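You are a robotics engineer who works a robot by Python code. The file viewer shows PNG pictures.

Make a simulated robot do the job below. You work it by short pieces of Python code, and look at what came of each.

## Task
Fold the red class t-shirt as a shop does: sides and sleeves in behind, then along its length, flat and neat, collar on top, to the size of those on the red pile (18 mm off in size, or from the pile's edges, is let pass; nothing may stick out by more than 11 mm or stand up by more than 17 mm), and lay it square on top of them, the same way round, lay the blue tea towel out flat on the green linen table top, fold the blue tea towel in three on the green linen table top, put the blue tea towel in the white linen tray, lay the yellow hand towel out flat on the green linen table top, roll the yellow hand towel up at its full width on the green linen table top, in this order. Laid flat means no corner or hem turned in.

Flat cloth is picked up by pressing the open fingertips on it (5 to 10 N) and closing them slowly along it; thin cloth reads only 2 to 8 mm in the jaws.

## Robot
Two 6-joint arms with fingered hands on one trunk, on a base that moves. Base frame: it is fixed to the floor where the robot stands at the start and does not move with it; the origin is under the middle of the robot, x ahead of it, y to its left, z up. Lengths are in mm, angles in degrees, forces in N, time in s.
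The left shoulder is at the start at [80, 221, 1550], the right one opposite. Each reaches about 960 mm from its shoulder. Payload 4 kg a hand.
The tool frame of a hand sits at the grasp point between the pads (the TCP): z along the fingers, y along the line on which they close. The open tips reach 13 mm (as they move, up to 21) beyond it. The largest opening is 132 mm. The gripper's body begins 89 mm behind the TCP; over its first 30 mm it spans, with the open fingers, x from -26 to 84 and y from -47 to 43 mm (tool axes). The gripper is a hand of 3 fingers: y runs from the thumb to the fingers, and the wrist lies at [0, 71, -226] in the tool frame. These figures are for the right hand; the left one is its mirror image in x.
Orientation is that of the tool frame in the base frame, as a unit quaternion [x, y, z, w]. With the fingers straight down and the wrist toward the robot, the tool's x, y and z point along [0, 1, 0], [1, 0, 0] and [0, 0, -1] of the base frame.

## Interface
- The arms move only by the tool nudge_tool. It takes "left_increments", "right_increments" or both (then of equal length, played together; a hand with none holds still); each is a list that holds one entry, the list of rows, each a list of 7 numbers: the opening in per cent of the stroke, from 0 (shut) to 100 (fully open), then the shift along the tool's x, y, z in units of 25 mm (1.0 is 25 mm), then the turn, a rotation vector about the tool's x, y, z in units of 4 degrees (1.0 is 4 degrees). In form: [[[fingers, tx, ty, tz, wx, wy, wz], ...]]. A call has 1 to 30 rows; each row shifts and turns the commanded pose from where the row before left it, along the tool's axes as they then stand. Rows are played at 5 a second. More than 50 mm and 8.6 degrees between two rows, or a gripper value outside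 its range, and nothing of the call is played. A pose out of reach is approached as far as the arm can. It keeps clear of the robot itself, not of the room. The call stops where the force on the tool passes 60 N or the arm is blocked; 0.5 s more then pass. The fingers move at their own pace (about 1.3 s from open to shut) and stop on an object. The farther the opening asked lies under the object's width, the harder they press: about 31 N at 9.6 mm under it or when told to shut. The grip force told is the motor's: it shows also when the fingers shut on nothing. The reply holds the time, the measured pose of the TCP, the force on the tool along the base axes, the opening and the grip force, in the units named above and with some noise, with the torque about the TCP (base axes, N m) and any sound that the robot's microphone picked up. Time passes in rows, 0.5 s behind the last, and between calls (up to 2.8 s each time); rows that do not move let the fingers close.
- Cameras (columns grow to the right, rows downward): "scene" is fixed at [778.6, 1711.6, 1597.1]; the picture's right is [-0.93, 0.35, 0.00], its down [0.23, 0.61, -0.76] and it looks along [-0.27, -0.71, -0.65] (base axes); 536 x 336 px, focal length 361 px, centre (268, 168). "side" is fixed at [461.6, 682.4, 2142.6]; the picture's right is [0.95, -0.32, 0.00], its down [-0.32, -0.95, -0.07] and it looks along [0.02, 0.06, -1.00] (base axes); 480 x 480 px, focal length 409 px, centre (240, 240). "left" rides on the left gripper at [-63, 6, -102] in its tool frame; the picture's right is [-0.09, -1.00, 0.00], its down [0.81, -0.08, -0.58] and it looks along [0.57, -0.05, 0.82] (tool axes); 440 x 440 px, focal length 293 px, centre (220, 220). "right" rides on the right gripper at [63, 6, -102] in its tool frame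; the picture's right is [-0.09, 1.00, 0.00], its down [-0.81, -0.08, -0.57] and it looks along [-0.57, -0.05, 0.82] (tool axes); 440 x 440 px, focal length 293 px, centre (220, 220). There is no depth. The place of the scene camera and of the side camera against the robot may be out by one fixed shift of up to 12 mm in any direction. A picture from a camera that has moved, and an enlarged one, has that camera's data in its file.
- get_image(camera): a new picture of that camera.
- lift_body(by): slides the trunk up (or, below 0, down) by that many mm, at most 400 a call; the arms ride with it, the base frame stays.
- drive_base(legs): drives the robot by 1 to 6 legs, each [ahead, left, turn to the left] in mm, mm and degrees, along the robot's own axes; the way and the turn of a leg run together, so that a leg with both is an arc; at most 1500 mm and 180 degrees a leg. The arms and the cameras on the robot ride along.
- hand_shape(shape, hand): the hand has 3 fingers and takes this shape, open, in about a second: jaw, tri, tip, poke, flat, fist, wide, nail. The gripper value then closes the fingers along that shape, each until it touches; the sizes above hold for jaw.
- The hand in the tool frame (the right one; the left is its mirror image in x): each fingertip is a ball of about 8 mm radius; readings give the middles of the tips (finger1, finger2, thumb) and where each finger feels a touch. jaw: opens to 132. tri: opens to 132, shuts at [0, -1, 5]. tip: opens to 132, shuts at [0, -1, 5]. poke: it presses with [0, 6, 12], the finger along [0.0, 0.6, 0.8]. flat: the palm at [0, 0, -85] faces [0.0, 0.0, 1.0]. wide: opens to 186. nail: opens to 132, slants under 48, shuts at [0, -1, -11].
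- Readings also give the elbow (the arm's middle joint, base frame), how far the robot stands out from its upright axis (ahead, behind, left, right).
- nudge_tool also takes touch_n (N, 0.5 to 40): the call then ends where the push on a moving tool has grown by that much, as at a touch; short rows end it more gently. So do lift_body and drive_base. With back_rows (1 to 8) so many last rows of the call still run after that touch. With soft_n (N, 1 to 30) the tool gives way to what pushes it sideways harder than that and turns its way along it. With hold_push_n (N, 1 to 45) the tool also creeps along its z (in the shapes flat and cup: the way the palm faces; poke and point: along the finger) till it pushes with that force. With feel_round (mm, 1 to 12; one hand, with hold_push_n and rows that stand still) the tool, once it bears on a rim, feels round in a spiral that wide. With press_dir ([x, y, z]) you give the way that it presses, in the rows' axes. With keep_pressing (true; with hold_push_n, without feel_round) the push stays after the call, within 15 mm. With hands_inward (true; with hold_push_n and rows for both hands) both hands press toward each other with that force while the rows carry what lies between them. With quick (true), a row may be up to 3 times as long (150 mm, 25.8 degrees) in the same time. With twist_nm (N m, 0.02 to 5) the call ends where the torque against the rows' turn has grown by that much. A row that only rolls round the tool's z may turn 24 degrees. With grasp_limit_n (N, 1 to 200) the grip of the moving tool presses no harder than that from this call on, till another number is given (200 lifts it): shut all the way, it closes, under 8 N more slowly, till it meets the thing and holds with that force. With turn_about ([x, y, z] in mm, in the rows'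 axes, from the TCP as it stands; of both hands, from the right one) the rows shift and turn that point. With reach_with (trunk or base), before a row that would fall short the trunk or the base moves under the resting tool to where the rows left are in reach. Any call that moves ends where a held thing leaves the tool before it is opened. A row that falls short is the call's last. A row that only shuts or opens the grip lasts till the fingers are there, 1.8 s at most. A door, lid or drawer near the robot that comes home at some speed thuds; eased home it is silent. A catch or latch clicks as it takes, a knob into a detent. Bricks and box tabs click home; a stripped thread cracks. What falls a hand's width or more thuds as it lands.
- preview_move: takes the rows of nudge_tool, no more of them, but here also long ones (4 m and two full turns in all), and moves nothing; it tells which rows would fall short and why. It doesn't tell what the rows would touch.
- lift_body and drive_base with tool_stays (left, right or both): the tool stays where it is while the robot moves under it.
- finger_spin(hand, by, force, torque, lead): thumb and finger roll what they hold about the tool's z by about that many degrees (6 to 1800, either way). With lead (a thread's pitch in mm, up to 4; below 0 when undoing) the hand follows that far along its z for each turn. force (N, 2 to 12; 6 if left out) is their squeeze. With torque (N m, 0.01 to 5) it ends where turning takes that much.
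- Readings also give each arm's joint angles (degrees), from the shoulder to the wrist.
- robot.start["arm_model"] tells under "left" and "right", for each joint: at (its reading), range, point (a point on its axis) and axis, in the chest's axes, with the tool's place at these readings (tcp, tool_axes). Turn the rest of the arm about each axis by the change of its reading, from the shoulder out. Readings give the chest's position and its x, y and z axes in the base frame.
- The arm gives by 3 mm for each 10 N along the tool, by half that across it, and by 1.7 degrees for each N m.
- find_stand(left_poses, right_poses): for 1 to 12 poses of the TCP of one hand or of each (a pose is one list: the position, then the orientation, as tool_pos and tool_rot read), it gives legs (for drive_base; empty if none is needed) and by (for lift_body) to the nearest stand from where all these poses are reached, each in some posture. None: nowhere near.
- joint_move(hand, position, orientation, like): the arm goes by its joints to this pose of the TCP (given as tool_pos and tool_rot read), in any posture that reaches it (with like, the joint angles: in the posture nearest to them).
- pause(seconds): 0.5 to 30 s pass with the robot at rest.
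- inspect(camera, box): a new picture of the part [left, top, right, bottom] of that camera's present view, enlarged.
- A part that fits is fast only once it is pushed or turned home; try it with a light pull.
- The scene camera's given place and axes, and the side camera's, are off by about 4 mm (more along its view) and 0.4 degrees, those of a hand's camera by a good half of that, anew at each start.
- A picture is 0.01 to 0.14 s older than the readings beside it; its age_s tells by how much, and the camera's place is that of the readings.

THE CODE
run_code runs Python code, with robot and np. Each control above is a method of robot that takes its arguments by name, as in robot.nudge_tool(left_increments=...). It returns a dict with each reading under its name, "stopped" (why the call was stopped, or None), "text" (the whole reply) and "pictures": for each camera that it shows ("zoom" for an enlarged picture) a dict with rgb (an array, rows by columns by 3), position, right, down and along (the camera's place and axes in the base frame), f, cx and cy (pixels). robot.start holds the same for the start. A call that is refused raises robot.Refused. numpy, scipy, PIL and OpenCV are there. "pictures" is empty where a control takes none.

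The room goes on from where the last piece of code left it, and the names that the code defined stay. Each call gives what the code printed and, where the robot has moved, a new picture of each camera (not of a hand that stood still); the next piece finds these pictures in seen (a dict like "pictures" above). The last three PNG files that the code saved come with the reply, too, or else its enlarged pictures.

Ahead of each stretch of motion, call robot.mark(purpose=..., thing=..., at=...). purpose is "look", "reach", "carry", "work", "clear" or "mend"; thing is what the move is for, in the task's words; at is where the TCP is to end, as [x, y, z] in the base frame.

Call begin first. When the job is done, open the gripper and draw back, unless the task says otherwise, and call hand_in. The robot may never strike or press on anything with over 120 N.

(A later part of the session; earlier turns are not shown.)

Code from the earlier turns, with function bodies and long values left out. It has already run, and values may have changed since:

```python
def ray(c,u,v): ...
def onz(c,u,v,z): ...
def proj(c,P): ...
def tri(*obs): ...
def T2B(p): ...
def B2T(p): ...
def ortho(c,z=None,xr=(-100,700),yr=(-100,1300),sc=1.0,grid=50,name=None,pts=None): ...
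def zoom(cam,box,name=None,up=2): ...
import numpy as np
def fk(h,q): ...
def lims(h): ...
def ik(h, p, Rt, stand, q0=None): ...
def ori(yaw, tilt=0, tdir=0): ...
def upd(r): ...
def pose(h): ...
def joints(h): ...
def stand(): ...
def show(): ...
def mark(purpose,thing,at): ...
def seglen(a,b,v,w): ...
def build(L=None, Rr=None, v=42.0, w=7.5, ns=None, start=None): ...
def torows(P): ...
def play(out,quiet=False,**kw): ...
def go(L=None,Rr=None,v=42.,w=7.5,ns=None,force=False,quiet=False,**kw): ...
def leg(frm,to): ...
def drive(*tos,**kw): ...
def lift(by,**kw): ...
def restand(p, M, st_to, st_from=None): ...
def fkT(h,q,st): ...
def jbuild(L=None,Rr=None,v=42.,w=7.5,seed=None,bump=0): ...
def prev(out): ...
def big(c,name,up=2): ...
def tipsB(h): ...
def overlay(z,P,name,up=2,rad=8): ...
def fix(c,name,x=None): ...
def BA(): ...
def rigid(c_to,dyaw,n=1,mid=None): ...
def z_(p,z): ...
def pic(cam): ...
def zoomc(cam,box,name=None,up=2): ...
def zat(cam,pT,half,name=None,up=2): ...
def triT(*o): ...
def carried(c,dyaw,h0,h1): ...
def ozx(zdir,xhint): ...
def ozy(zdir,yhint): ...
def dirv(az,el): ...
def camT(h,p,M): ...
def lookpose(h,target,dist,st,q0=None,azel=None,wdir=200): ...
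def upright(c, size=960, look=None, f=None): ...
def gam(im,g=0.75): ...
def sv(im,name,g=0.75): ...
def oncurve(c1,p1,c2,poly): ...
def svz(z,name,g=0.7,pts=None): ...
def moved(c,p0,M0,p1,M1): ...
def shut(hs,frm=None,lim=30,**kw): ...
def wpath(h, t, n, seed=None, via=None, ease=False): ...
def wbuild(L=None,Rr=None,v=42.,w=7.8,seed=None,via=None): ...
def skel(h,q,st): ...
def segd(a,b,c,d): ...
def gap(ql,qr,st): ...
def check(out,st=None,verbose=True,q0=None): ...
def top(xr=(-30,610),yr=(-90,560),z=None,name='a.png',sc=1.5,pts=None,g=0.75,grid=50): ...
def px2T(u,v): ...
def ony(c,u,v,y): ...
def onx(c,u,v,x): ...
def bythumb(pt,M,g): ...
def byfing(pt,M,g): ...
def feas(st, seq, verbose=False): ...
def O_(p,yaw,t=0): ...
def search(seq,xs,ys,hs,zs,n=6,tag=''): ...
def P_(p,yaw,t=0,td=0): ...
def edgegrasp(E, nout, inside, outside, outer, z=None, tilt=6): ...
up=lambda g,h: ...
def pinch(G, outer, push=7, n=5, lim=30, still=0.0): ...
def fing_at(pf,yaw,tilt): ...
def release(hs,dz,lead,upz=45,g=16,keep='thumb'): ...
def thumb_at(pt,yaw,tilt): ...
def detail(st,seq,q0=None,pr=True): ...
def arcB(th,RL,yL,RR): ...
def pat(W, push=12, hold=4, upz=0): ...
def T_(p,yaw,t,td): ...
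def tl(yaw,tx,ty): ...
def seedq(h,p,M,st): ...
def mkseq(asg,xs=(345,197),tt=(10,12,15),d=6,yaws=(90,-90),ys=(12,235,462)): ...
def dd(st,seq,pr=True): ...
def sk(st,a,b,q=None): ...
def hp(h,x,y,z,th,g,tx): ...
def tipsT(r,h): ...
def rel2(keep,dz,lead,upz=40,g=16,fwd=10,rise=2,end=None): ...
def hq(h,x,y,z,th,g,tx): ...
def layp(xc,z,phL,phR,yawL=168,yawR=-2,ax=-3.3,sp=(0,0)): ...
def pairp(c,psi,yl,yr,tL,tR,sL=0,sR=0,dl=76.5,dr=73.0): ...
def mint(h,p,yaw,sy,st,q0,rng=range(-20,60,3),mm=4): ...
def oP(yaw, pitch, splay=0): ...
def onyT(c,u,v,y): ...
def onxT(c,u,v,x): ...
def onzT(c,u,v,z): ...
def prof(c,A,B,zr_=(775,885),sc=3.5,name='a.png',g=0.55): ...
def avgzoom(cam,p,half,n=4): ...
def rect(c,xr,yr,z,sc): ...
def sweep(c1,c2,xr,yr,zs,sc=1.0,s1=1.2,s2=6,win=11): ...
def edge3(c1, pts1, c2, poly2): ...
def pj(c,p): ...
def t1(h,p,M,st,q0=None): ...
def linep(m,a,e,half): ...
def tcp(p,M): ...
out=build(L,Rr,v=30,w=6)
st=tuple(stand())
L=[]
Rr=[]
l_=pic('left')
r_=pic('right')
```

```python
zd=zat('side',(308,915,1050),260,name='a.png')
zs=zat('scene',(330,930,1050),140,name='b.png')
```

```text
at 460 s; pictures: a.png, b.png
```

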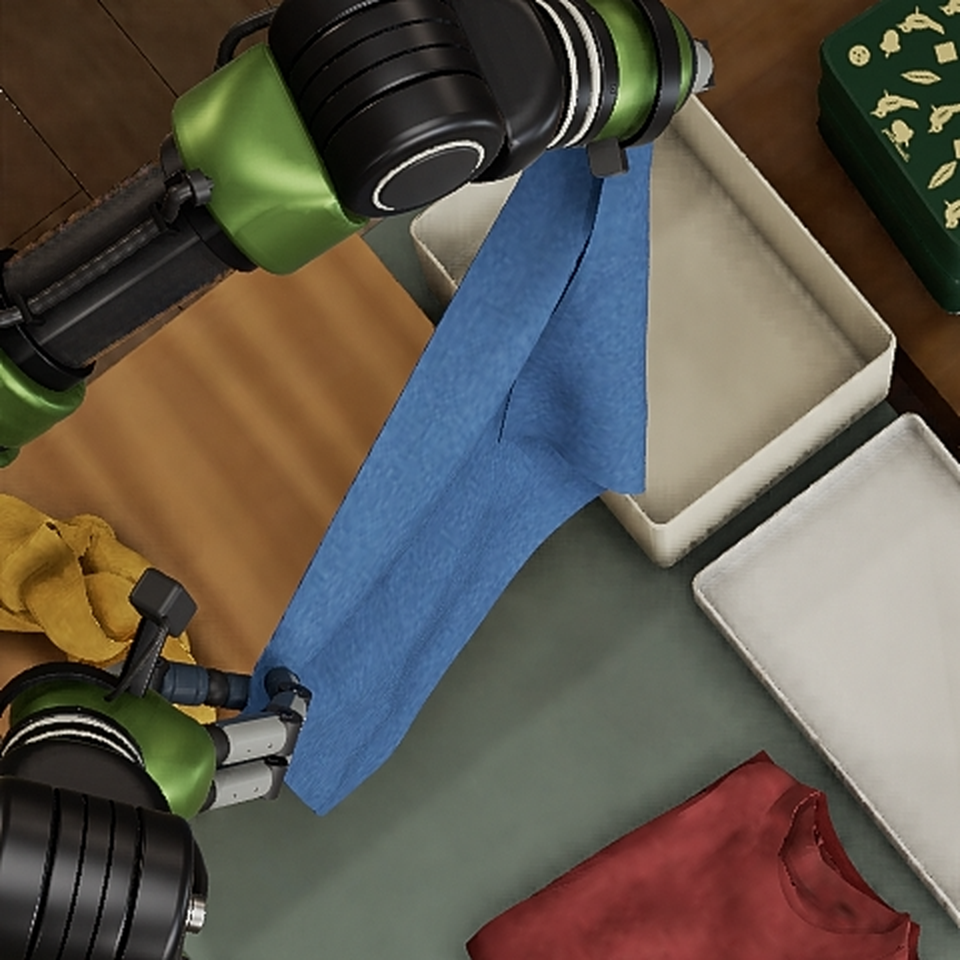

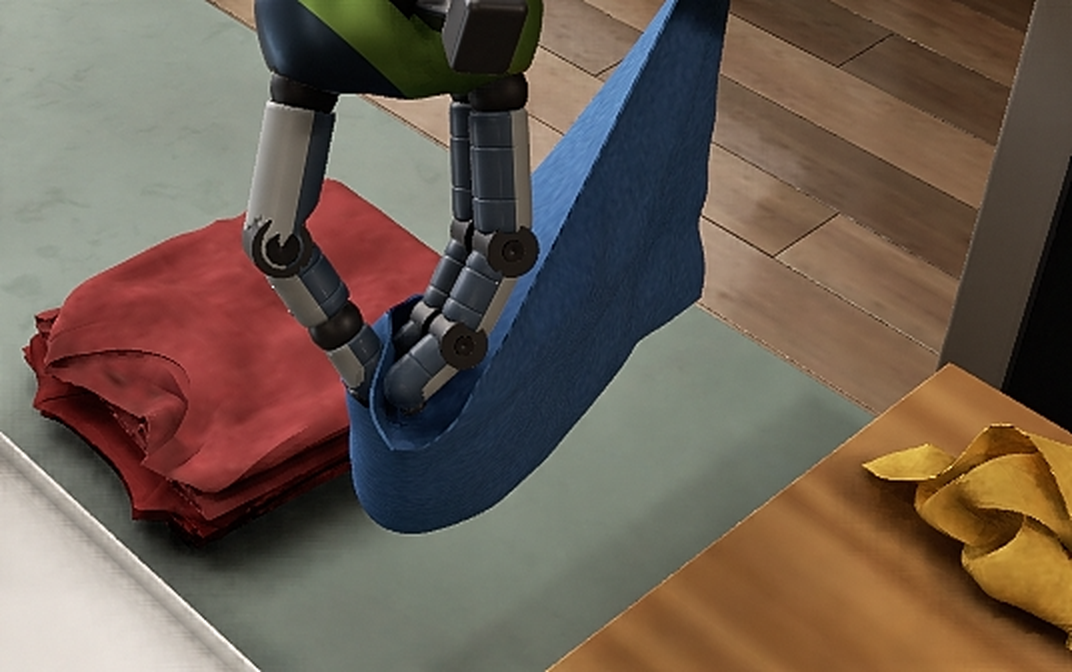

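```python
def wang(M,udir):
    w=.777*M[:,0]-.63*M[:,2]
    return np.degrees(np.arccos(np.clip(-w@udir,-1,1))), w
res=[]
for hd in (0,-10):
 for cz in (1350,1450):
  for ry in (50,150,250):
    st=(-285 if hd==0 else -305,490-ry,hd,cz)
    for yl,tx,ty in ((150,10,0),(160,10,15),(165,5,35),(165,15,50)):
        ML=tl(yl,tx,ty); MR=tl(-72,12,0)
        s=sk(st,(tcp((420,490,830),ML),ML),(tcp((66,490,830),MR),MR))
        print(hd,cz,ry,(yl,tx,ty),round(wang(ML,np.array([1,0,0]))[0]),s[0][0][1:],s[0][1][1:],s[1])
```

```text
0 1350 50 (150, 10, 0) 61 (0, 13, [-14, 25, 74, 11, -51, 159]) (0, 28, [-41, -8, 119, 29, -86, 113]) (29, 1, 2)
0 1350 50 (160, 10, 15) 69 (17, 0, [-20, 28, 70, -11, -53, 172]) (0, 28, [-41, -8, 119, 29, -86, 113]) (7, 1, 2)
0 1350 50 (165, 5, 35) 77 (48, 0, [-25, 33, 61, -26, -60, 172]) (0, 28, [-41, -8, 119, 29, -86, 113]) (-7, 1, 2)
0 1350 50 (165, 15, 50) 75 (64, 0, [-29, 29, 63, -41, -55, 172]) (0, 28, [-41, -8, 119, 29, -86, 113]) (-36, 1, 2)
0 1350 150 (150, 10, 0) 61 (0, 25, [-4, 23, 78, 20, -56, 147]) (0, 34, [-52, 3, 107, 24, -81, 122]) (-16, 1, 2)
0 1350 150 (160, 10, 15) 69 (0, 5, [-11, 23, 77, -8, -54, 167]) (0, 34, [-52, 3, 107, 24, -81, 122]) (-46, 1, 2)
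0 1350 150 (165, 5, 35) 77 (20, 0, [-17, 29, 66, -29, -59, 172]) (0, 34, [-52, 3, 107, 24, -81, 122]) (-65, 1, 2)
0 1350 150 (165, 15, 50) 75 (39, 0, [-21, 24, 68, -43, -52, 172]) (0, 34, [-52, 3, 107, 24, -81, 122]) (-89, 1, 2)
0 1350 250 (150, 10, 0) 61 (0, 37, [7, 23, 77, 28, -60, 135]) (0, 40, [-59, 15, 91, 21, -75, 127]) (-63, 1, 2)
0 1350 250 (160, 10, 15) 69 (0, 19, [0, 22, 79, 2, -54, 153]) (0, 40, [-59, 15, 91, 21, -75, 127]) (-85, 1, 2)
0 1350 250 (165, 5, 35) 77 (0, 3, [-9, 26, 69, -28, -55, 169]) (0, 40, [-59, 15, 91, 21, -75, 127]) (-87, 1, 2)
0 1350 250 (165, 15, 50) 75 (17, 0, [-12, 21, 70, -45, -47, 172]) (0, 40, [-59, 15, 91, 21, -75, 127]) (-61, 1, 2)
0 1450 50 (150, 10, 0) 61 (0, 19, [-14, 27, 54, 15, -34, 153]) (0, 43, [-41, -10, 104, 31, -72, 104]) (67, 1, 1)
0 1450 50 (160, 10, 15) 69 (26, 0, [-18, 30, 51, -9, -35, 172]) (0, 43, [-41, -10, 104, 31, -72, 104]) (48, 1, 1)
0 1450 50 (165, 5, 35) 77 (69, 0, [-22, 34, 45, -22, -43, 172]) (0, 43, [-41, -10, 104, 31, -72, 104]) (37, 1, 1)
0 1450 50 (165, 15, 50) 75 (93, 0, [-26, 28, 51, -36, -41, 172]) (0, 43, [-41, -10, 104, 31, -72, 104]) (6, 1, 1)
0 1450 150 (150, 10, 0) 61 (0, 34, [-4, 24, 59, 26, -39, 138]) (0, 49, [-52, 1, 92, 27, -66, 115]) (20, 1, 1)
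0 1450 150 (160, 10, 15) 69 (0, 1, [-11, 25, 57, -11, -36, 171]) (0, 49, [-52, 1, 92, 27, -66, 115]) (-12, 1, 1)
0 1450 150 (165, 5, 35) 77 (42, 0, [-15, 29, 51, -25, -43, 172]) (0, 49, [-52, 1, 92, 27, -66, 115]) (-15, 1, 1)
0 1450 150 (165, 15, 50) 75 (68, 0, [-18, 24, 56, -38, -39, 172]) (0, 49, [-52, 1, 92, 27, -66, 115]) (-44, 1, 1)
0 1450 250 (150, 10, 0) 61 (0, 48, [7, 25, 58, 35, -45, 124]) (0, 48, [-59, 15, 75, 24, -60, 121]) (-23, 1, 1)
0 1450 250 (160, 10, 15) 69 (0, 20, [0, 23, 60, 3, -36, 152]) (0, 48, [-59, 15, 75, 24, -60, 121]) (-52, 1, 1)
0 1450 250 (165, 5, 35) 77 (16, 0, [-7, 28, 51, -28, -39, 172]) (0, 48, [-59, 15, 75, 24, -60, 121]) (-46, 1, 1)
0 1450 250 (165, 15, 50) 75 (46, 0, [-9, 21, 57, -41, -34, 172]) (0, 48, [-59, 15, 75, 24, -60, 121]) (-79, 1, 1)
-10 1350 50 (150, 10, 0) 61 (0, 14, [-3, 22, 79, 12, -54, 158]) (0, 27, [-46, 0, 110, 31, -88, 109]) (19, 1, 2)
-10 1350 50 (160, 10, 15) 69 (13, 0, [-9, 24, 76, -11, -55, 172]) (0, 27, [-46, 0, 110, 31, -88, 109]) (-4, 1, 2)
-10 1350 50 (165, 5, 35) 77 (42, 0, [-14, 30, 66, -27, -62, 172]) (0, 27, [-46, 0, 110, 31, -88, 109]) (-17, 1, 2)
-10 1350 50 (165, 15, 50) 75 (59, 0, [-18, 26, 67, -42, -57, 172]) (0, 27, [-46, 0, 110, 31, -88, 109]) (-46, 1, 2)
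-10 1350 150 (150, 10, 0) 61 (0, 26, [8, 20, 82, 21, -58, 146]) (0, 33, [-56, 10, 98, 27, -82, 117]) (-27, 1, 2)
-10 1350 150 (160, 10, 15) 69 (0, 7, [0, 20, 81, -6, -55, 165]) (0, 33, [-56, 10, 98, 27, -82, 117]) (-55, 1, 2)
-10 1350 150 (165, 5, 35) 77 (14, 0, [-7, 25, 71, -29, -60, 172]) (0, 33, [-56, 10, 98, 27, -82, 117]) (-78, 1, 2)
-10 1350 150 (165, 15, 50) 75 (34, 0, [-10, 21, 72, -44, -53, 172]) (0, 33, [-56, 10, 98, 27, -82, 117]) (-93, 1, 2)
-10 1350 250 (150, 10, 0) 61 (0, 38, [20, 21, 80, 29, -62, 134]) (0, 41, [-64, 22, 82, 24, -74, 122]) (-75, 1, 2)
-10 1350 250 (160, 10, 15) 69 (0, 21, [12, 19, 83, 4, -55, 151]) (0, 41, [-64, 22, 82, 24, -74, 122]) (-88, 1, 2)
-10 1350 250 (165, 5, 35) 77 (0, 6, [3, 22, 74, -26, -56, 166]) (0, 41, [-64, 22, 82, 24, -74, 122]) (-75, 1, 2)
-10 1350 250 (165, 15, 50) 75 (11, 0, [-1, 18, 74, -45, -47, 172]) (0, 41, [-64, 22, 82, 24, -74, 122]) (-54, 1, 1)
-10 1450 50 (150, 10, 0) 61 (0, 20, [-3, 23, 60, 16, -37, 152]) (0, 41, [-46, -1, 95, 33, -74, 100]) (57, 1, 2)
-10 1450 50 (160, 10, 15) 69 (21, 0, [-8, 25, 58, -9, -38, 172]) (0, 41, [-46, -1, 95, 33, -74, 100]) (36, 1, 1)
-10 1450 50 (165, 5, 35) 77 (63, 0, [-12, 30, 51, -23, -46, 172]) (0, 41, [-46, -1, 95, 33, -74, 100]) (25, 1, 1)
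-10 1450 50 (165, 15, 50) 75 (87, 0, [-15, 25, 55, -36, -43, 172]) (0, 41, [-46, -1, 95, 33, -74, 100]) (-2, 1, 1)
-10 1450 150 (150, 10, 0) 61 (0, 35, [8, 21, 64, 27, -42, 137]) (0, 48, [-56, 9, 83, 29, -67, 109]) (9, 1, 1)
-10 1450 150 (160, 10, 15) 69 (0, 4, [0, 21, 63, -9, -38, 168]) (0, 48, [-56, 9, 83, 29, -67, 109]) (-22, 1, 1)
-10 1450 150 (165, 5, 35) 77 (36, 0, [-4, 26, 56, -26, -44, 172]) (0, 48, [-56, 9, 83, 29, -67, 109]) (-27, 1, 1)
-10 1450 150 (165, 15, 50) 75 (63, 0, [-7, 21, 60, -39, -40, 172]) (0, 48, [-56, 9, 83, 29, -67, 109]) (-56, 1, 1)
-10 1450 250 (150, 10, 0) 61 (0, 49, [20, 22, 62, 36, -47, 123]) (0, 43, [-64, 22, 65, 27, -59, 114]) (-37, 1, 1)
-10 1450 250 (160, 10, 15) 69 (0, 23, [12, 20, 65, 5, -38, 149]) (0, 43, [-64, 22, 65, 27, -59, 114]) (-62, 1, 1)
-10 1450 250 (165, 5, 35) 77 (10, 0, [4, 24, 56, -29, -40, 172]) (0, 43, [-64, 22, 65, 27, -59, 114]) (-58, 1, 1)
-10 1450 250 (165, 15, 50) 75 (40, 0, [2, 18, 60, -42, -34, 172]) (0, 43, [-64, 22, 65, 27, -59, 114]) (-83, 1, 1)
at 460 s; pictures: none, as the robot has not moved
```

```python
def best(h,p,M,st):
    b=None
    sg=1 if h=='left' else -1
    for q0 in ([10,30,70,20,-90,20],[-10,30,50,0,-100,0],[-10,30,70,30,-90,60]):
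        q,e,m=ik(h,np.array(p,float),M,st,np.array(q0,float))
        if b is None or (e-0.01*m)<(b[1]-0.01*b[2]): b=(q,e,m)
    return b
for cz in (1450,1500,1550):
  for yaw in (10,25,40):
    s=''
    for pt in (0,-8):
      for x in (300,350,400,500,550,580,610,640):
        q,e,m=best('left',(x,105,793),oP(yaw,pt),(0,0,0,cz))
        s+=' %3s'%(int(m) if e<1.5 else '-')
      s+=' |'
    print(cz,yaw,s)
print(best('left',(580,105,793),oP(25,0),(0,0,0,1500)))
```

```text
1450 10    -   -   -   -   3  13   -   - |   0   -   -   1   5   9  17   - |
1450 25    -   -   -   1   6  13   -   - |   5   3   2   4   8  12  18   - |
1450 40    5   4   3   6  10  15   -   - |  12   9   8   9  13  16  21   - |
1500 10    1   0   1   8   -   -   -   - |   8   7   6  10  17   -   -   - |
1500 25    6   5   5  11  10   -   -   - |  13  11  10  14  19  14   -   - |
1500 40   12  11  11  15  23   -   -   - |  19  17  16  18  23  24   -   - |
1550 10   10   9  11   -   -   -   -   - |  16  15  16  23   -   -   -   - |
1550 25   14  13  14   -   -   -   -   - |  21  19  19  26   -   -   -   - |
1550 40   20  19  19  25   -   -   -   - |  26  25  24  29   -   -   -   - |
(array([ -8.52846091,  43.23476715,  12.1185777 ,  20.8121572 ,
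       -87.09055875,  26.43517875]), np.float64(16.9), np.float64(10.11857770143863))
at 460 s; pictures: none, as the robot has not moved
```

```python
zs2=zat('scene',(308,915,1050),260)
print('C2',triT((zd,320,815),(zs,700,300)))
mark('carry','blue tea towel',(470,20,1154))
drive((-284,-65,0))
show()
```

```text
C2 (array([125.3, 867.1, 915.2]), [1.1, 1.1])
t 465.2 stand [-2.8660e+02 -6.7700e+01  1.0000e-01  1.5529e+03] stopped None
  left [ 466.5   20.3 1155.6] y [-0.85  0.52 -0.12] z [ 0.33  0.34 -0.88] w 0.1 g 13.5 F [-0.7  0.4  0.3] q [-18.  32.  80. -11. -60. 158.]
  right [ 138.9 -113.4 1155. ] y [ 0.34 -0.93  0.11] z [ 0.54  0.1  -0.84] w 0.0 g 14.3 F [ 1.   0.2 -0.2] q [-20. -11. 138.  35. -96.  90.]
t 465.2 stand [-2.8660e+02 -6.7700e+01  1.0000e-01  1.5529e+03] stopped None
  left [ 466.5   20.3 1155.6] y [-0.85  0.52 -0.12] z [ 0.33  0.34 -0.88] w 0.1 g 13.5 F [-0.7  0.4  0.3] q [-18.  32.  80. -11. -60. 158.]
  right [ 138.9 -113.4 1155. ] y [ 0.34 -0.93  0.11] z [ 0.54  0.1  -0.84] w 0.0 g 14.3 F [ 1.   0.2 -0.2] q [-20. -11. 138.  35. -96.  90.]
at 465 s; pictures: scene, right, left, side, 640_zoom.png
```

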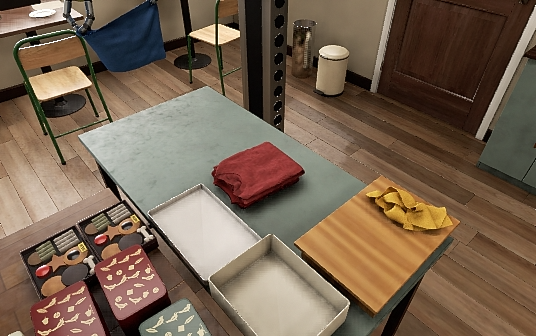

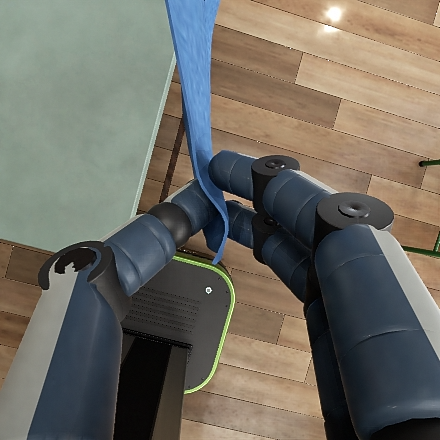

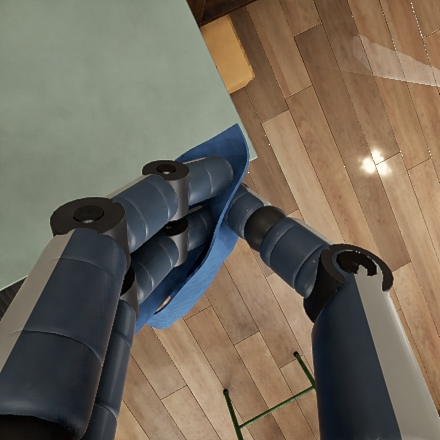

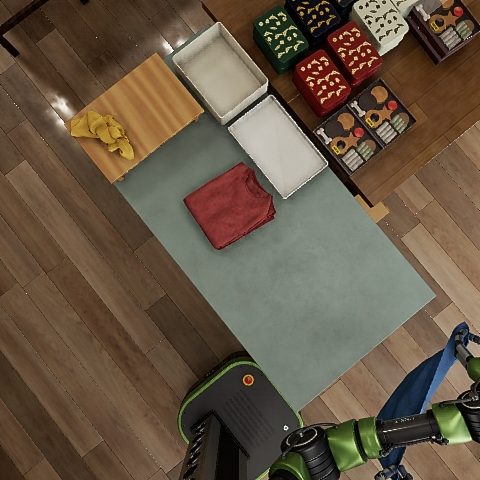

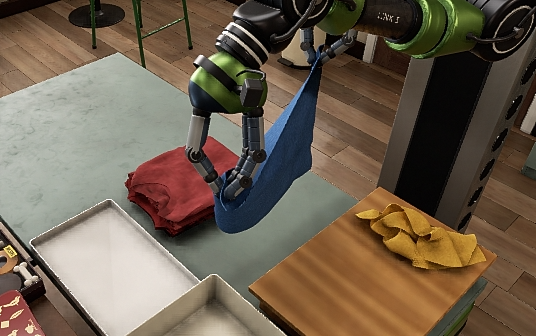

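```python
ML=tl(152,6,6); MR=tl(-70,10,0)
Mm=ori(150,18,45); Mn=ori(-69,24,8)
a_,b_=linep((265,-50,1050),8,0,176.5)
L=[(tcp(a_,Mm),Mm,0),(tcp((396,-40,925),ML),ML,0)]
Rr=[(tcp(b_,Mn),Mn,0),(tcp((43,-30,925),MR),MR,0)]
out=build(L,Rr,v=30,w=5); check(out)
```

```text
left rows 9 err (0, 0) margin (3, 9, [-19.0, 29.0, 52.0, -0.0, -37.0, 169.0]) jump 4 qend [-19.  29.  52.  -0. -37. 169.]
right rows 9 err (0, 0) margin (9, 0, [-20.0, -11.0, 138.0, 35.0, -96.0, 90.0]) jump 5 qend [-40. -12. 105.  33. -73. 103.]
gap (46, 1, 4, 4)
at 465 s; pictures: none, as the robot has not moved
```

```python
mark('work','blue tea towel',(396,-40,825))
r=play(out,quiet=True)
lift(-100)
zd=zat('side',(220,-40,780),260,name='a.png')
l_=pic('left'); svz(l_,'b.png')
r_=pic('right'); svz(r_,'c.png')
```

```text
t 469.6 stand [-2.8660e+02 -6.7200e+01  1.0000e-01  1.4519e+03] stopped None
  left [395.2 -39.3 830. ] y [-0.88  0.48 -0.04] z [ 0.11  0.11 -0.99] w 0.1 g 14.1 F [-2.   0.6  0.3] q [-20.  29.  52.  -0. -38. 168.]
  right [ 39.9 -29.1 828.2] y [ 0.34 -0.94  0.06] z [ 0.18 -0.   -0.98] w 0.0 g 13.7 F [ 2.1 -0.8 -0.5] q [-40. -12. 105.  32. -73. 103.]
at 471 s; pictures: scene, right, left, side, a.png, b.png, c.png
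```

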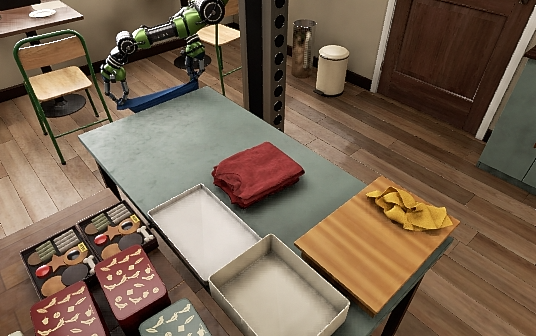

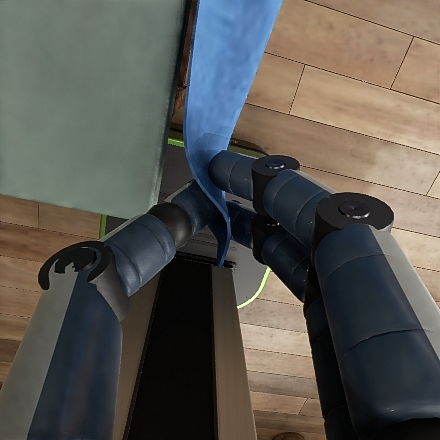

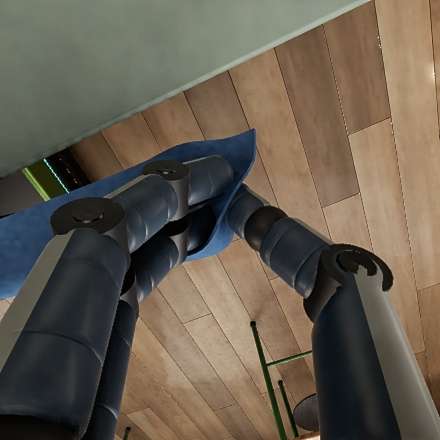

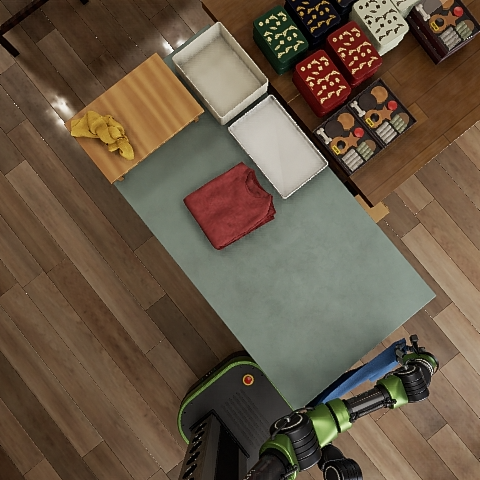

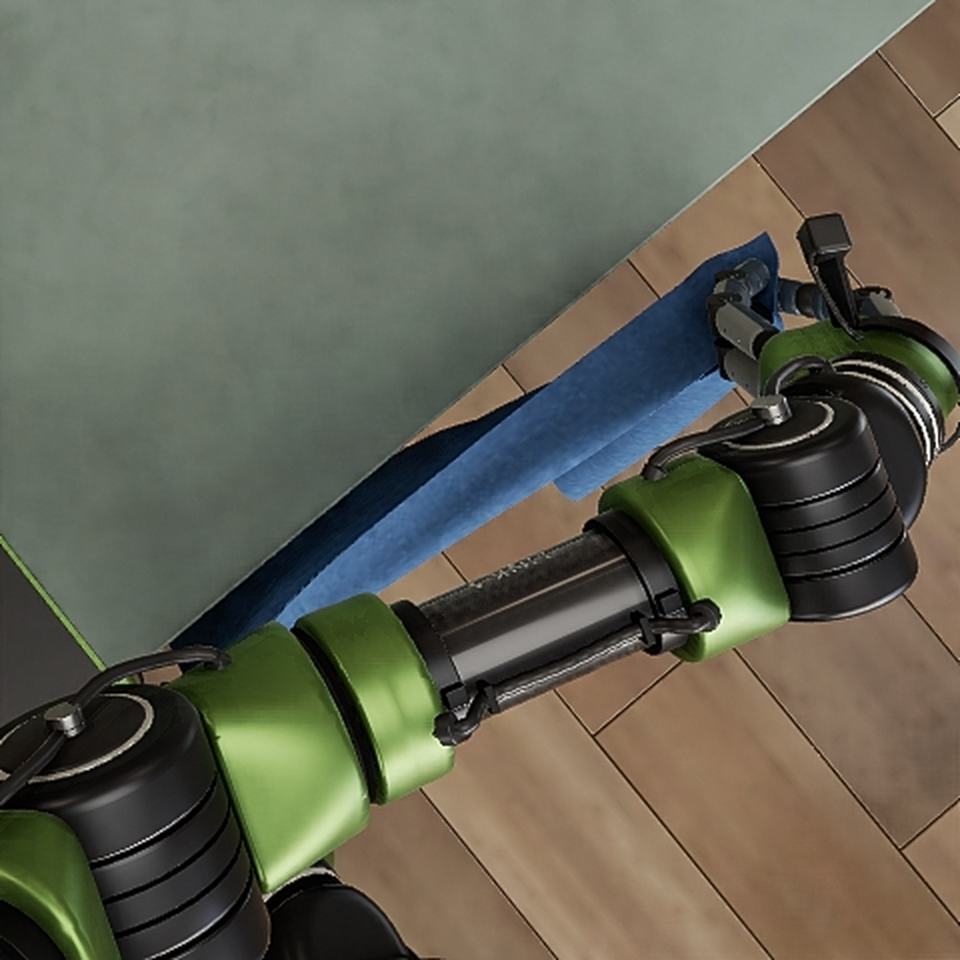

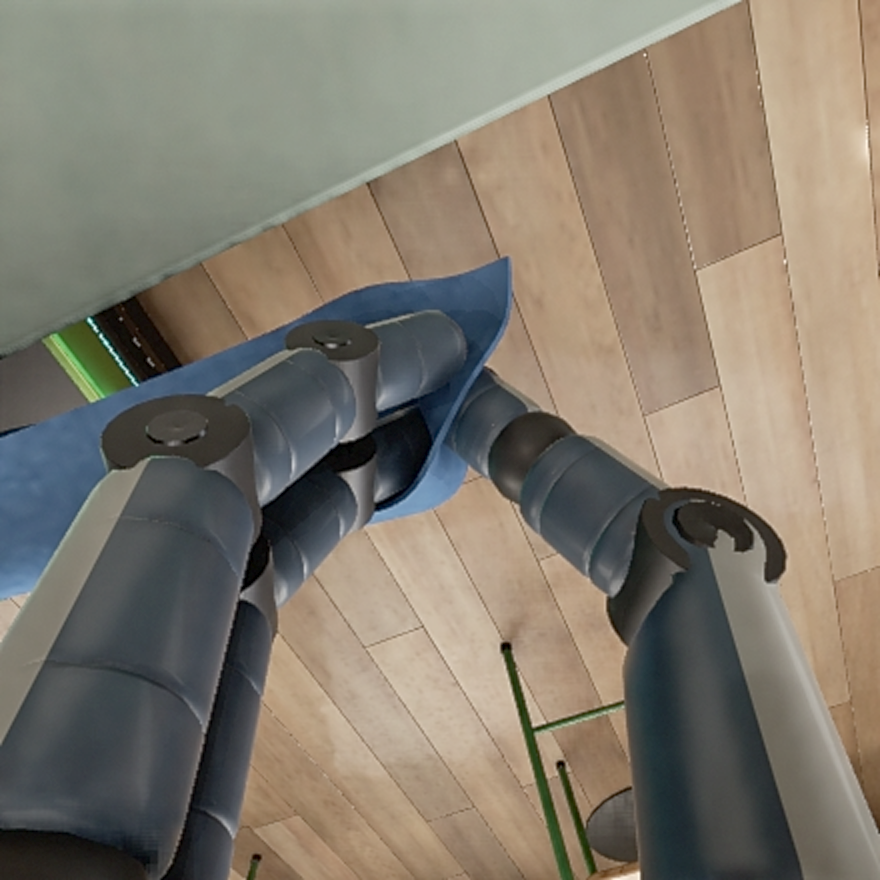

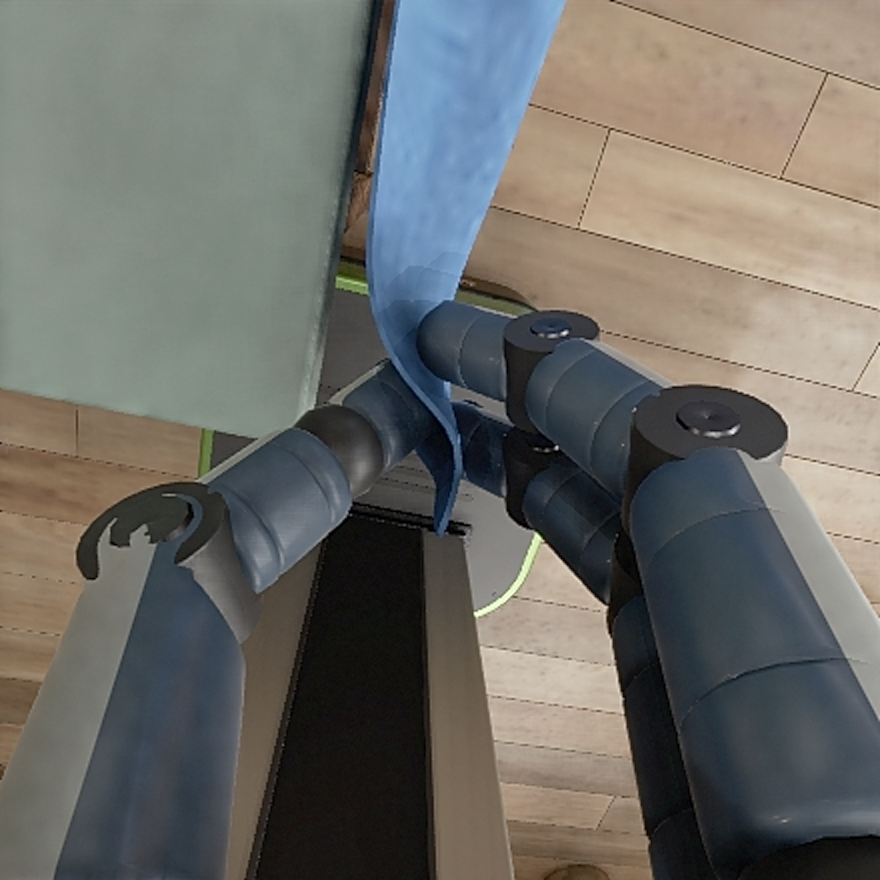

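```python
mark('work','blue tea towel',(395,120,808))
r=go([(tcp((394,-12,806),ML),ML,0)],[(tcp((44,-2,806),MR),MR,0)],v=15,quiet=True)
drive((-284,62,0))
show()
zd=zat('side',(260,50,780),200,name='a.png')
zs=zat('scene',(300,60,780),130,name='b.png')
l_=pic('left'); svz(l_,'c.png')
```

```text
t 475.2 stand [-2.837e+02  5.770e+01 -2.000e-01  1.452e+03] stopped None
  left [397.3 111.9 811.2] y [-0.88  0.47 -0.05] z [ 0.11  0.1  -0.99] w 0.1 g 14.6 F [-0.3  0.1 -0.3] q [-17.  27.  51.   2. -35. 165.]
  right [ 47.2 122.9 812.3] y [ 0.33 -0.94  0.06] z [ 0.17 -0.   -0.99] w 0.0 g 14.5 F [ 0.1 -0.3 -1. ] q [-43.  -9.  99.  32. -70. 104.]
t 475.2 stand [-2.837e+02  5.770e+01 -2.000e-01  1.452e+03] stopped None
  left [397.3 111.9 811.2] y [-0.88  0.47 -0.05] z [ 0.11  0.1  -0.99] w 0.1 g 14.6 F [-0.3  0.1 -0.3] q [-17.  27.  51.   2. -35. 165.]
  right [ 47.2 122.9 812.3] y [ 0.33 -0.94  0.06] z [ 0.17 -0.   -0.99] w 0.0 g 14.5 F [ 0.1 -0.3 -1. ] q [-43.  -9.  99.  32. -70. 104.]
at 476 s; pictures: scene, right, left, side, a.png, b.png, c.png
```

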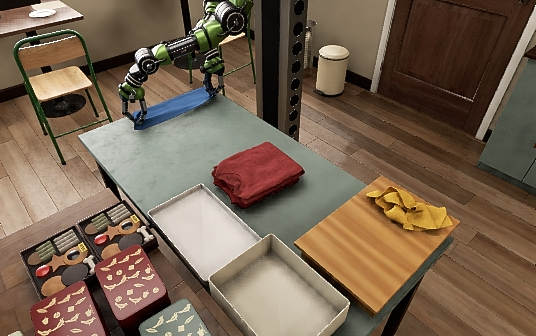

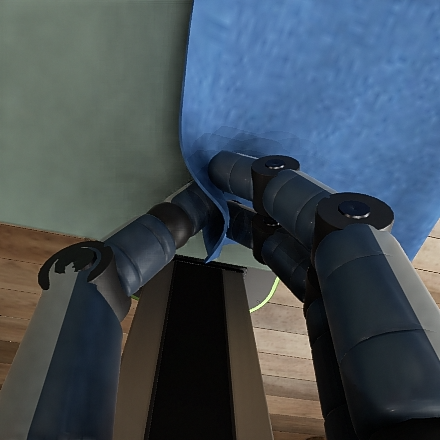

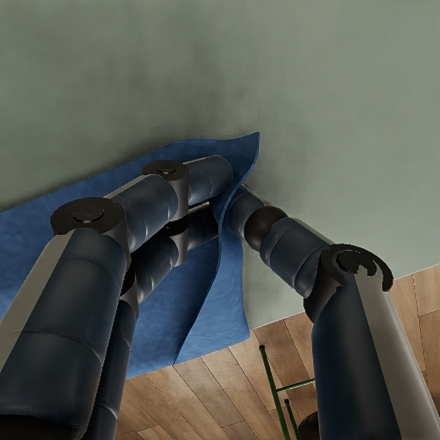

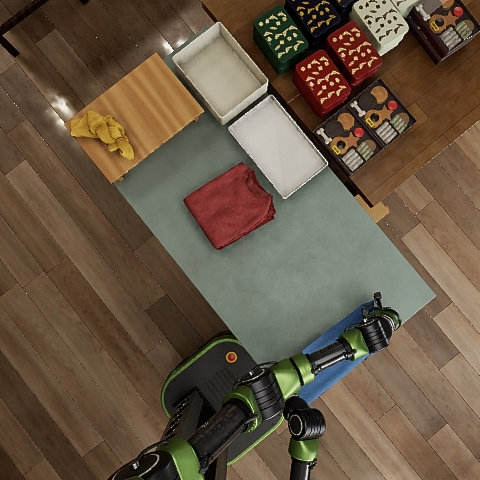

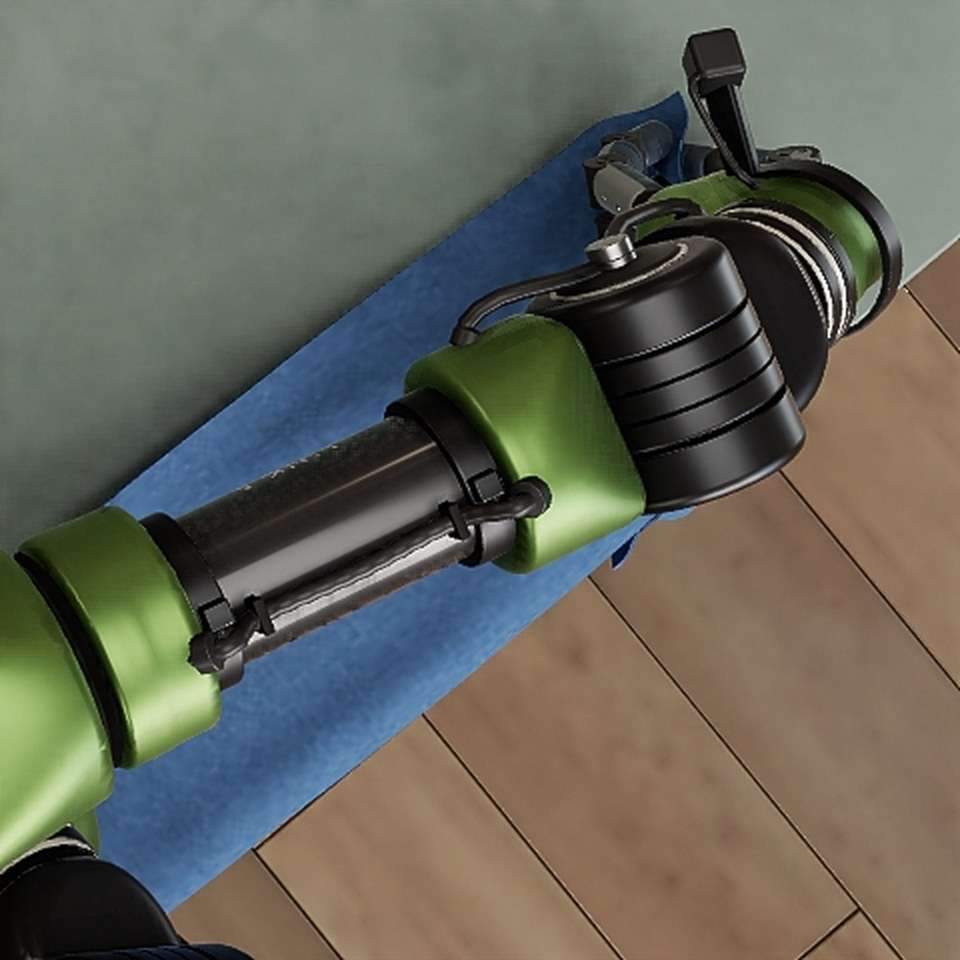

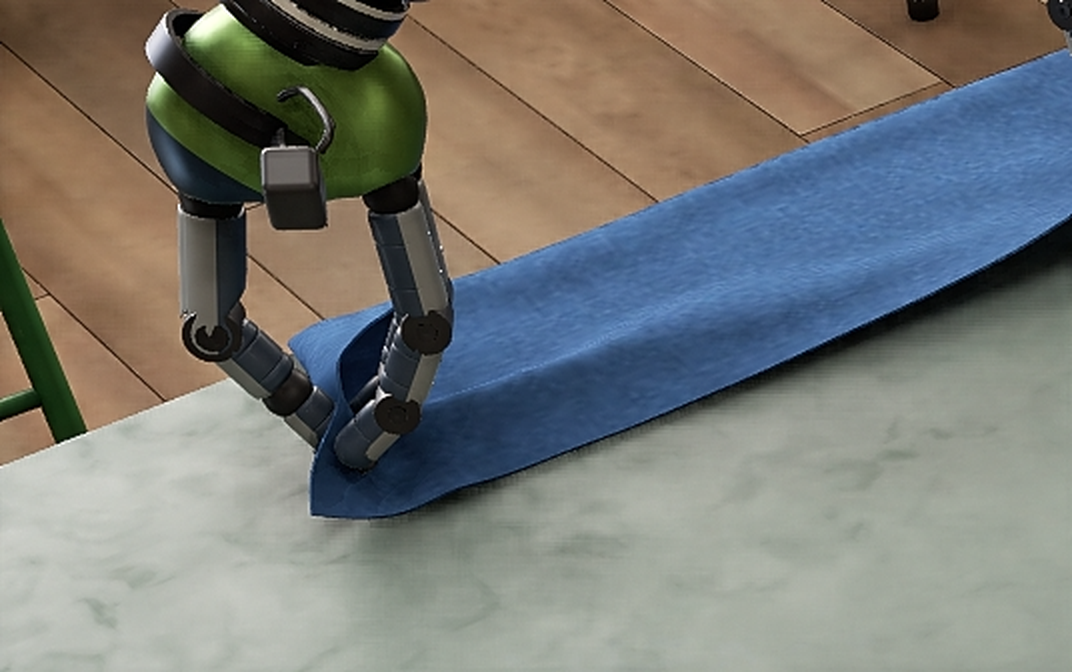

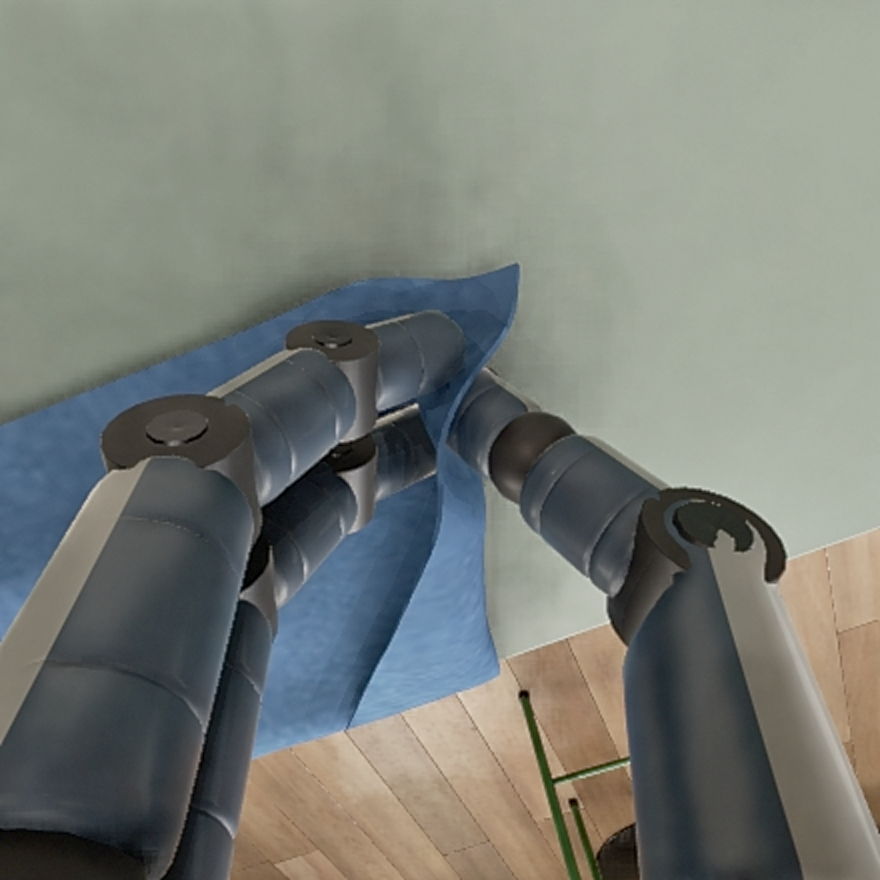

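```python
mark('work','blue tea towel',(395,460,811))
drive((-286,405,0))
zs=zat('scene',(260,350,780),190,name='a.png')
l_=pic('left'); svz(l_,'b.png')
zd=zat('side',(230,350,780),240,name='c.png')
```

```text
t 478.9 stand [-2.8460e+02  3.9980e+02 -5.0000e-01  1.4531e+03] stopped None
  left [397.  451.8 811.2] y [-0.88  0.48 -0.05] z [ 0.11  0.1  -0.99] w 0.1 g 14.4 F [-0.5 -0.7 -0.6] q [-17.  27.  51.   2. -35. 165.]
  right [ 46.8 464.  810.8] y [ 0.33 -0.94  0.06] z [ 0.17 -0.   -0.99] w 0.0 g 14.1 F [-0.  -0.3  0.4] q [-43.  -9.  99.  32. -70. 104.]
at 480 s; pictures: scene, right, left, side, a.png, b.png, c.png
```

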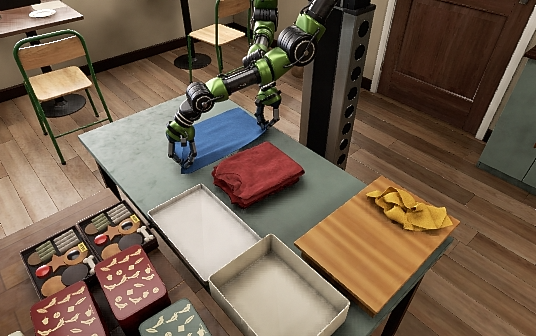

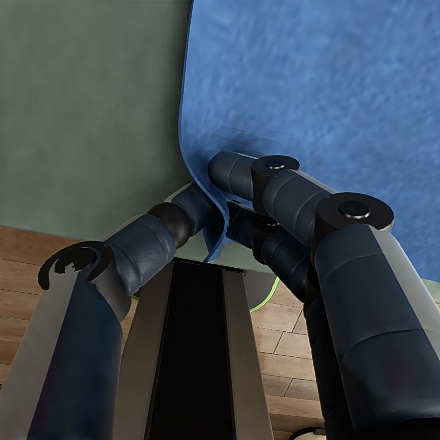

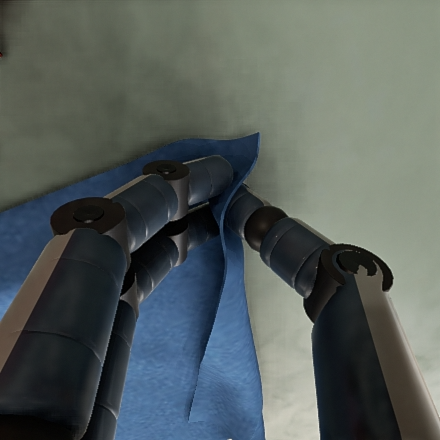

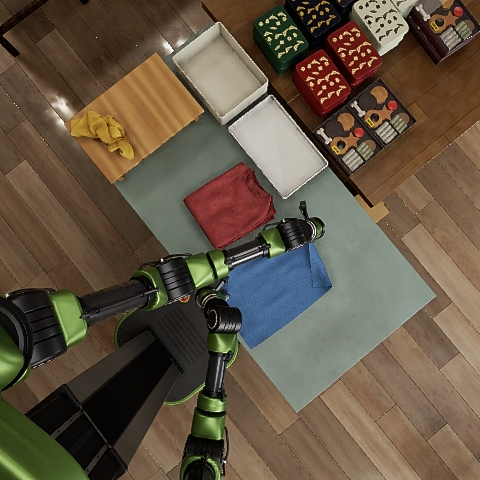

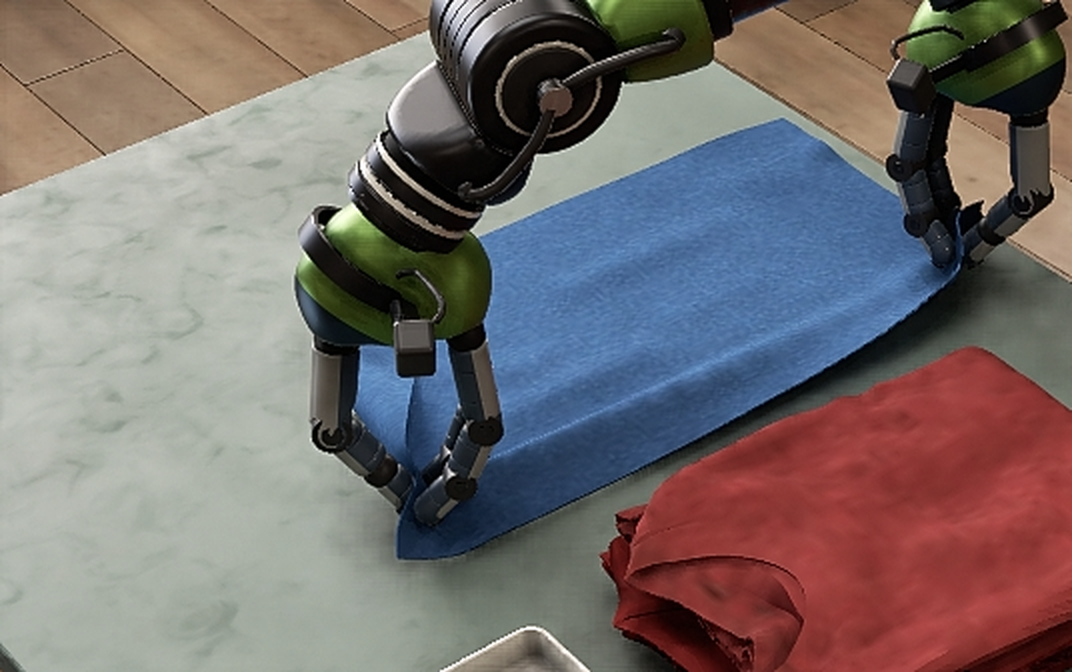

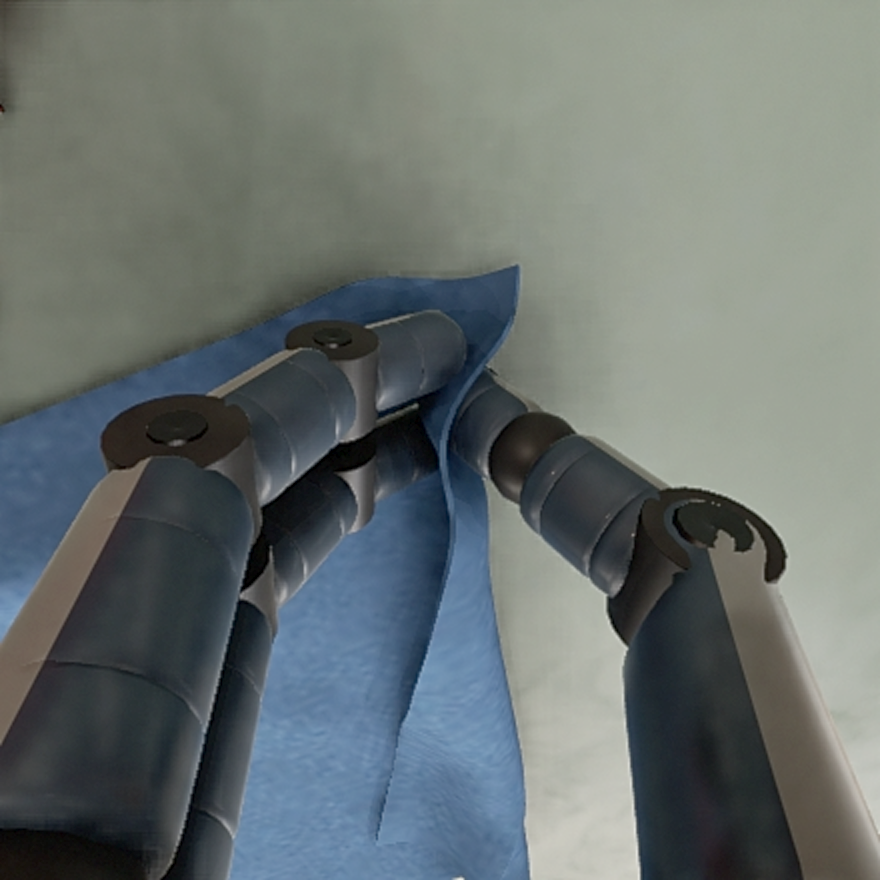

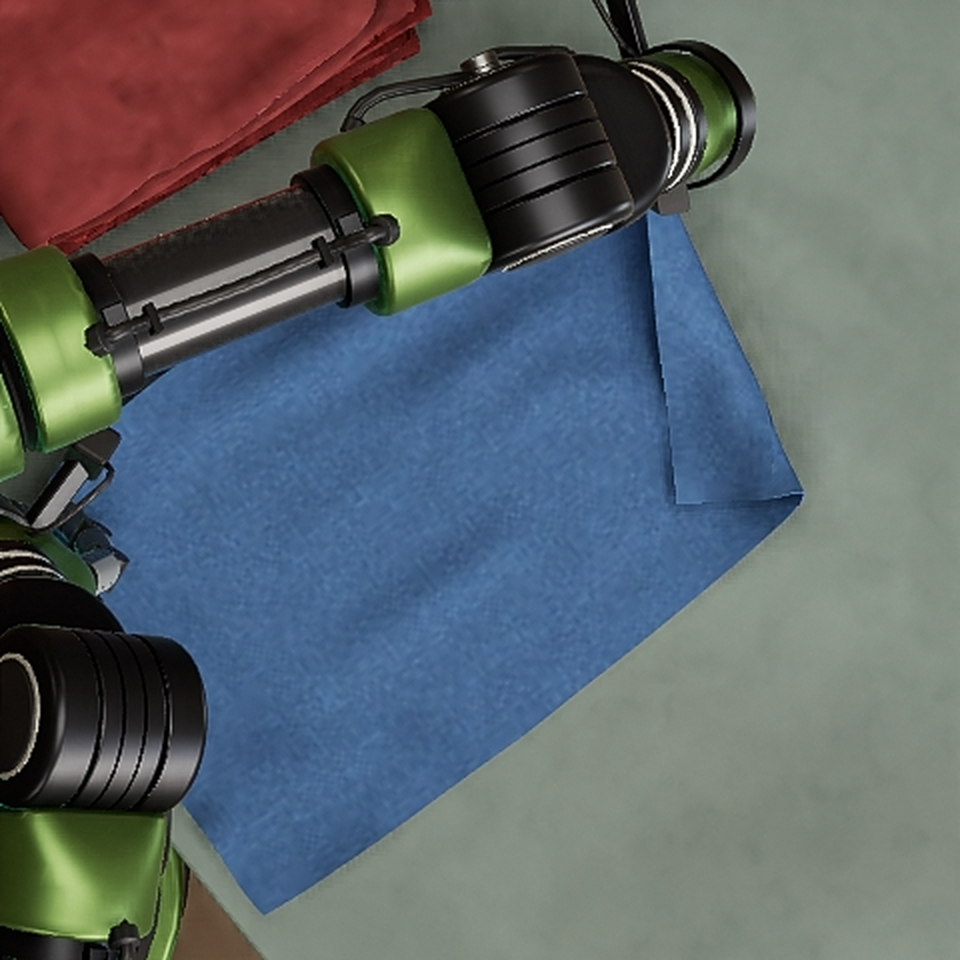

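```python
print('C2',onzT(zd,264,914,782), triT((zd,264,914),(zs,783,119)))
print('fold end',onzT(zd,803,495,786))
print('Ca',triT((zd,677,504),(l_,378,840)))
print('edgeA',edge3(zd,[(672,450),(664,380),(657,310),(651,250),(648,215)],l_,[(378,840),(390,790),(402,730),(425,660),(445,590),(452,520),(445,450),(455,410)]))
print('fold',edge3(zd,[(775,440),(750,370),(715,290),(685,225)],l_,[(528,875),(523,770),(508,680),(492,590),(488,500)]))
print('C1',triT((zs,398,559),(l_,518,265)))
print('long edge L',[onzT(zs,u,v,790).round() for u,v in [(560,500),(700,425),(850,345)]])
print(tipsT(r,'left') if 0 else '')
```

```text
C2 [ 11.3 254.3 782. ] (array([ 11.3, 253.5, 778.7]), [0.4, 0.4])
fold end [350.2 246.8 786. ]
Ca (array([299.1, 282.4, 787.6]), [1.0, 1.0])
edgeA [(array([345.6, 269.7, 519.9]), [0.1, 0.1]), (array([357.9, 313.3, 595.6]), [0.0, 0.0]), (array([344.4, 368. , 837.1]), [0.0, 0.0]), (array([361.6, 391.7, 830. ]), [0.0, 0.0]), (array([370.3, 406.1, 836.3]), [0.0, 0.0])]
fold [(array([361. , 272.2, 757.8]), [0.0, 0.0]), (array([369.5, 311. , 784.7]), [0.0, 0.0]), (array([379.4, 354. , 796. ]), [0.0, 0.0]), (array([387.3, 388.7, 801.9]), [0.0, 0.0])]
C1 (array([424.5, 469.4, 790.9]), [0.2, 0.2])
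long edge L [array([338., 484., 790.]), array([247., 483., 790.]), array([142., 481., 790.])]
at 480 s; pictures: none, as the robot has not moved
```

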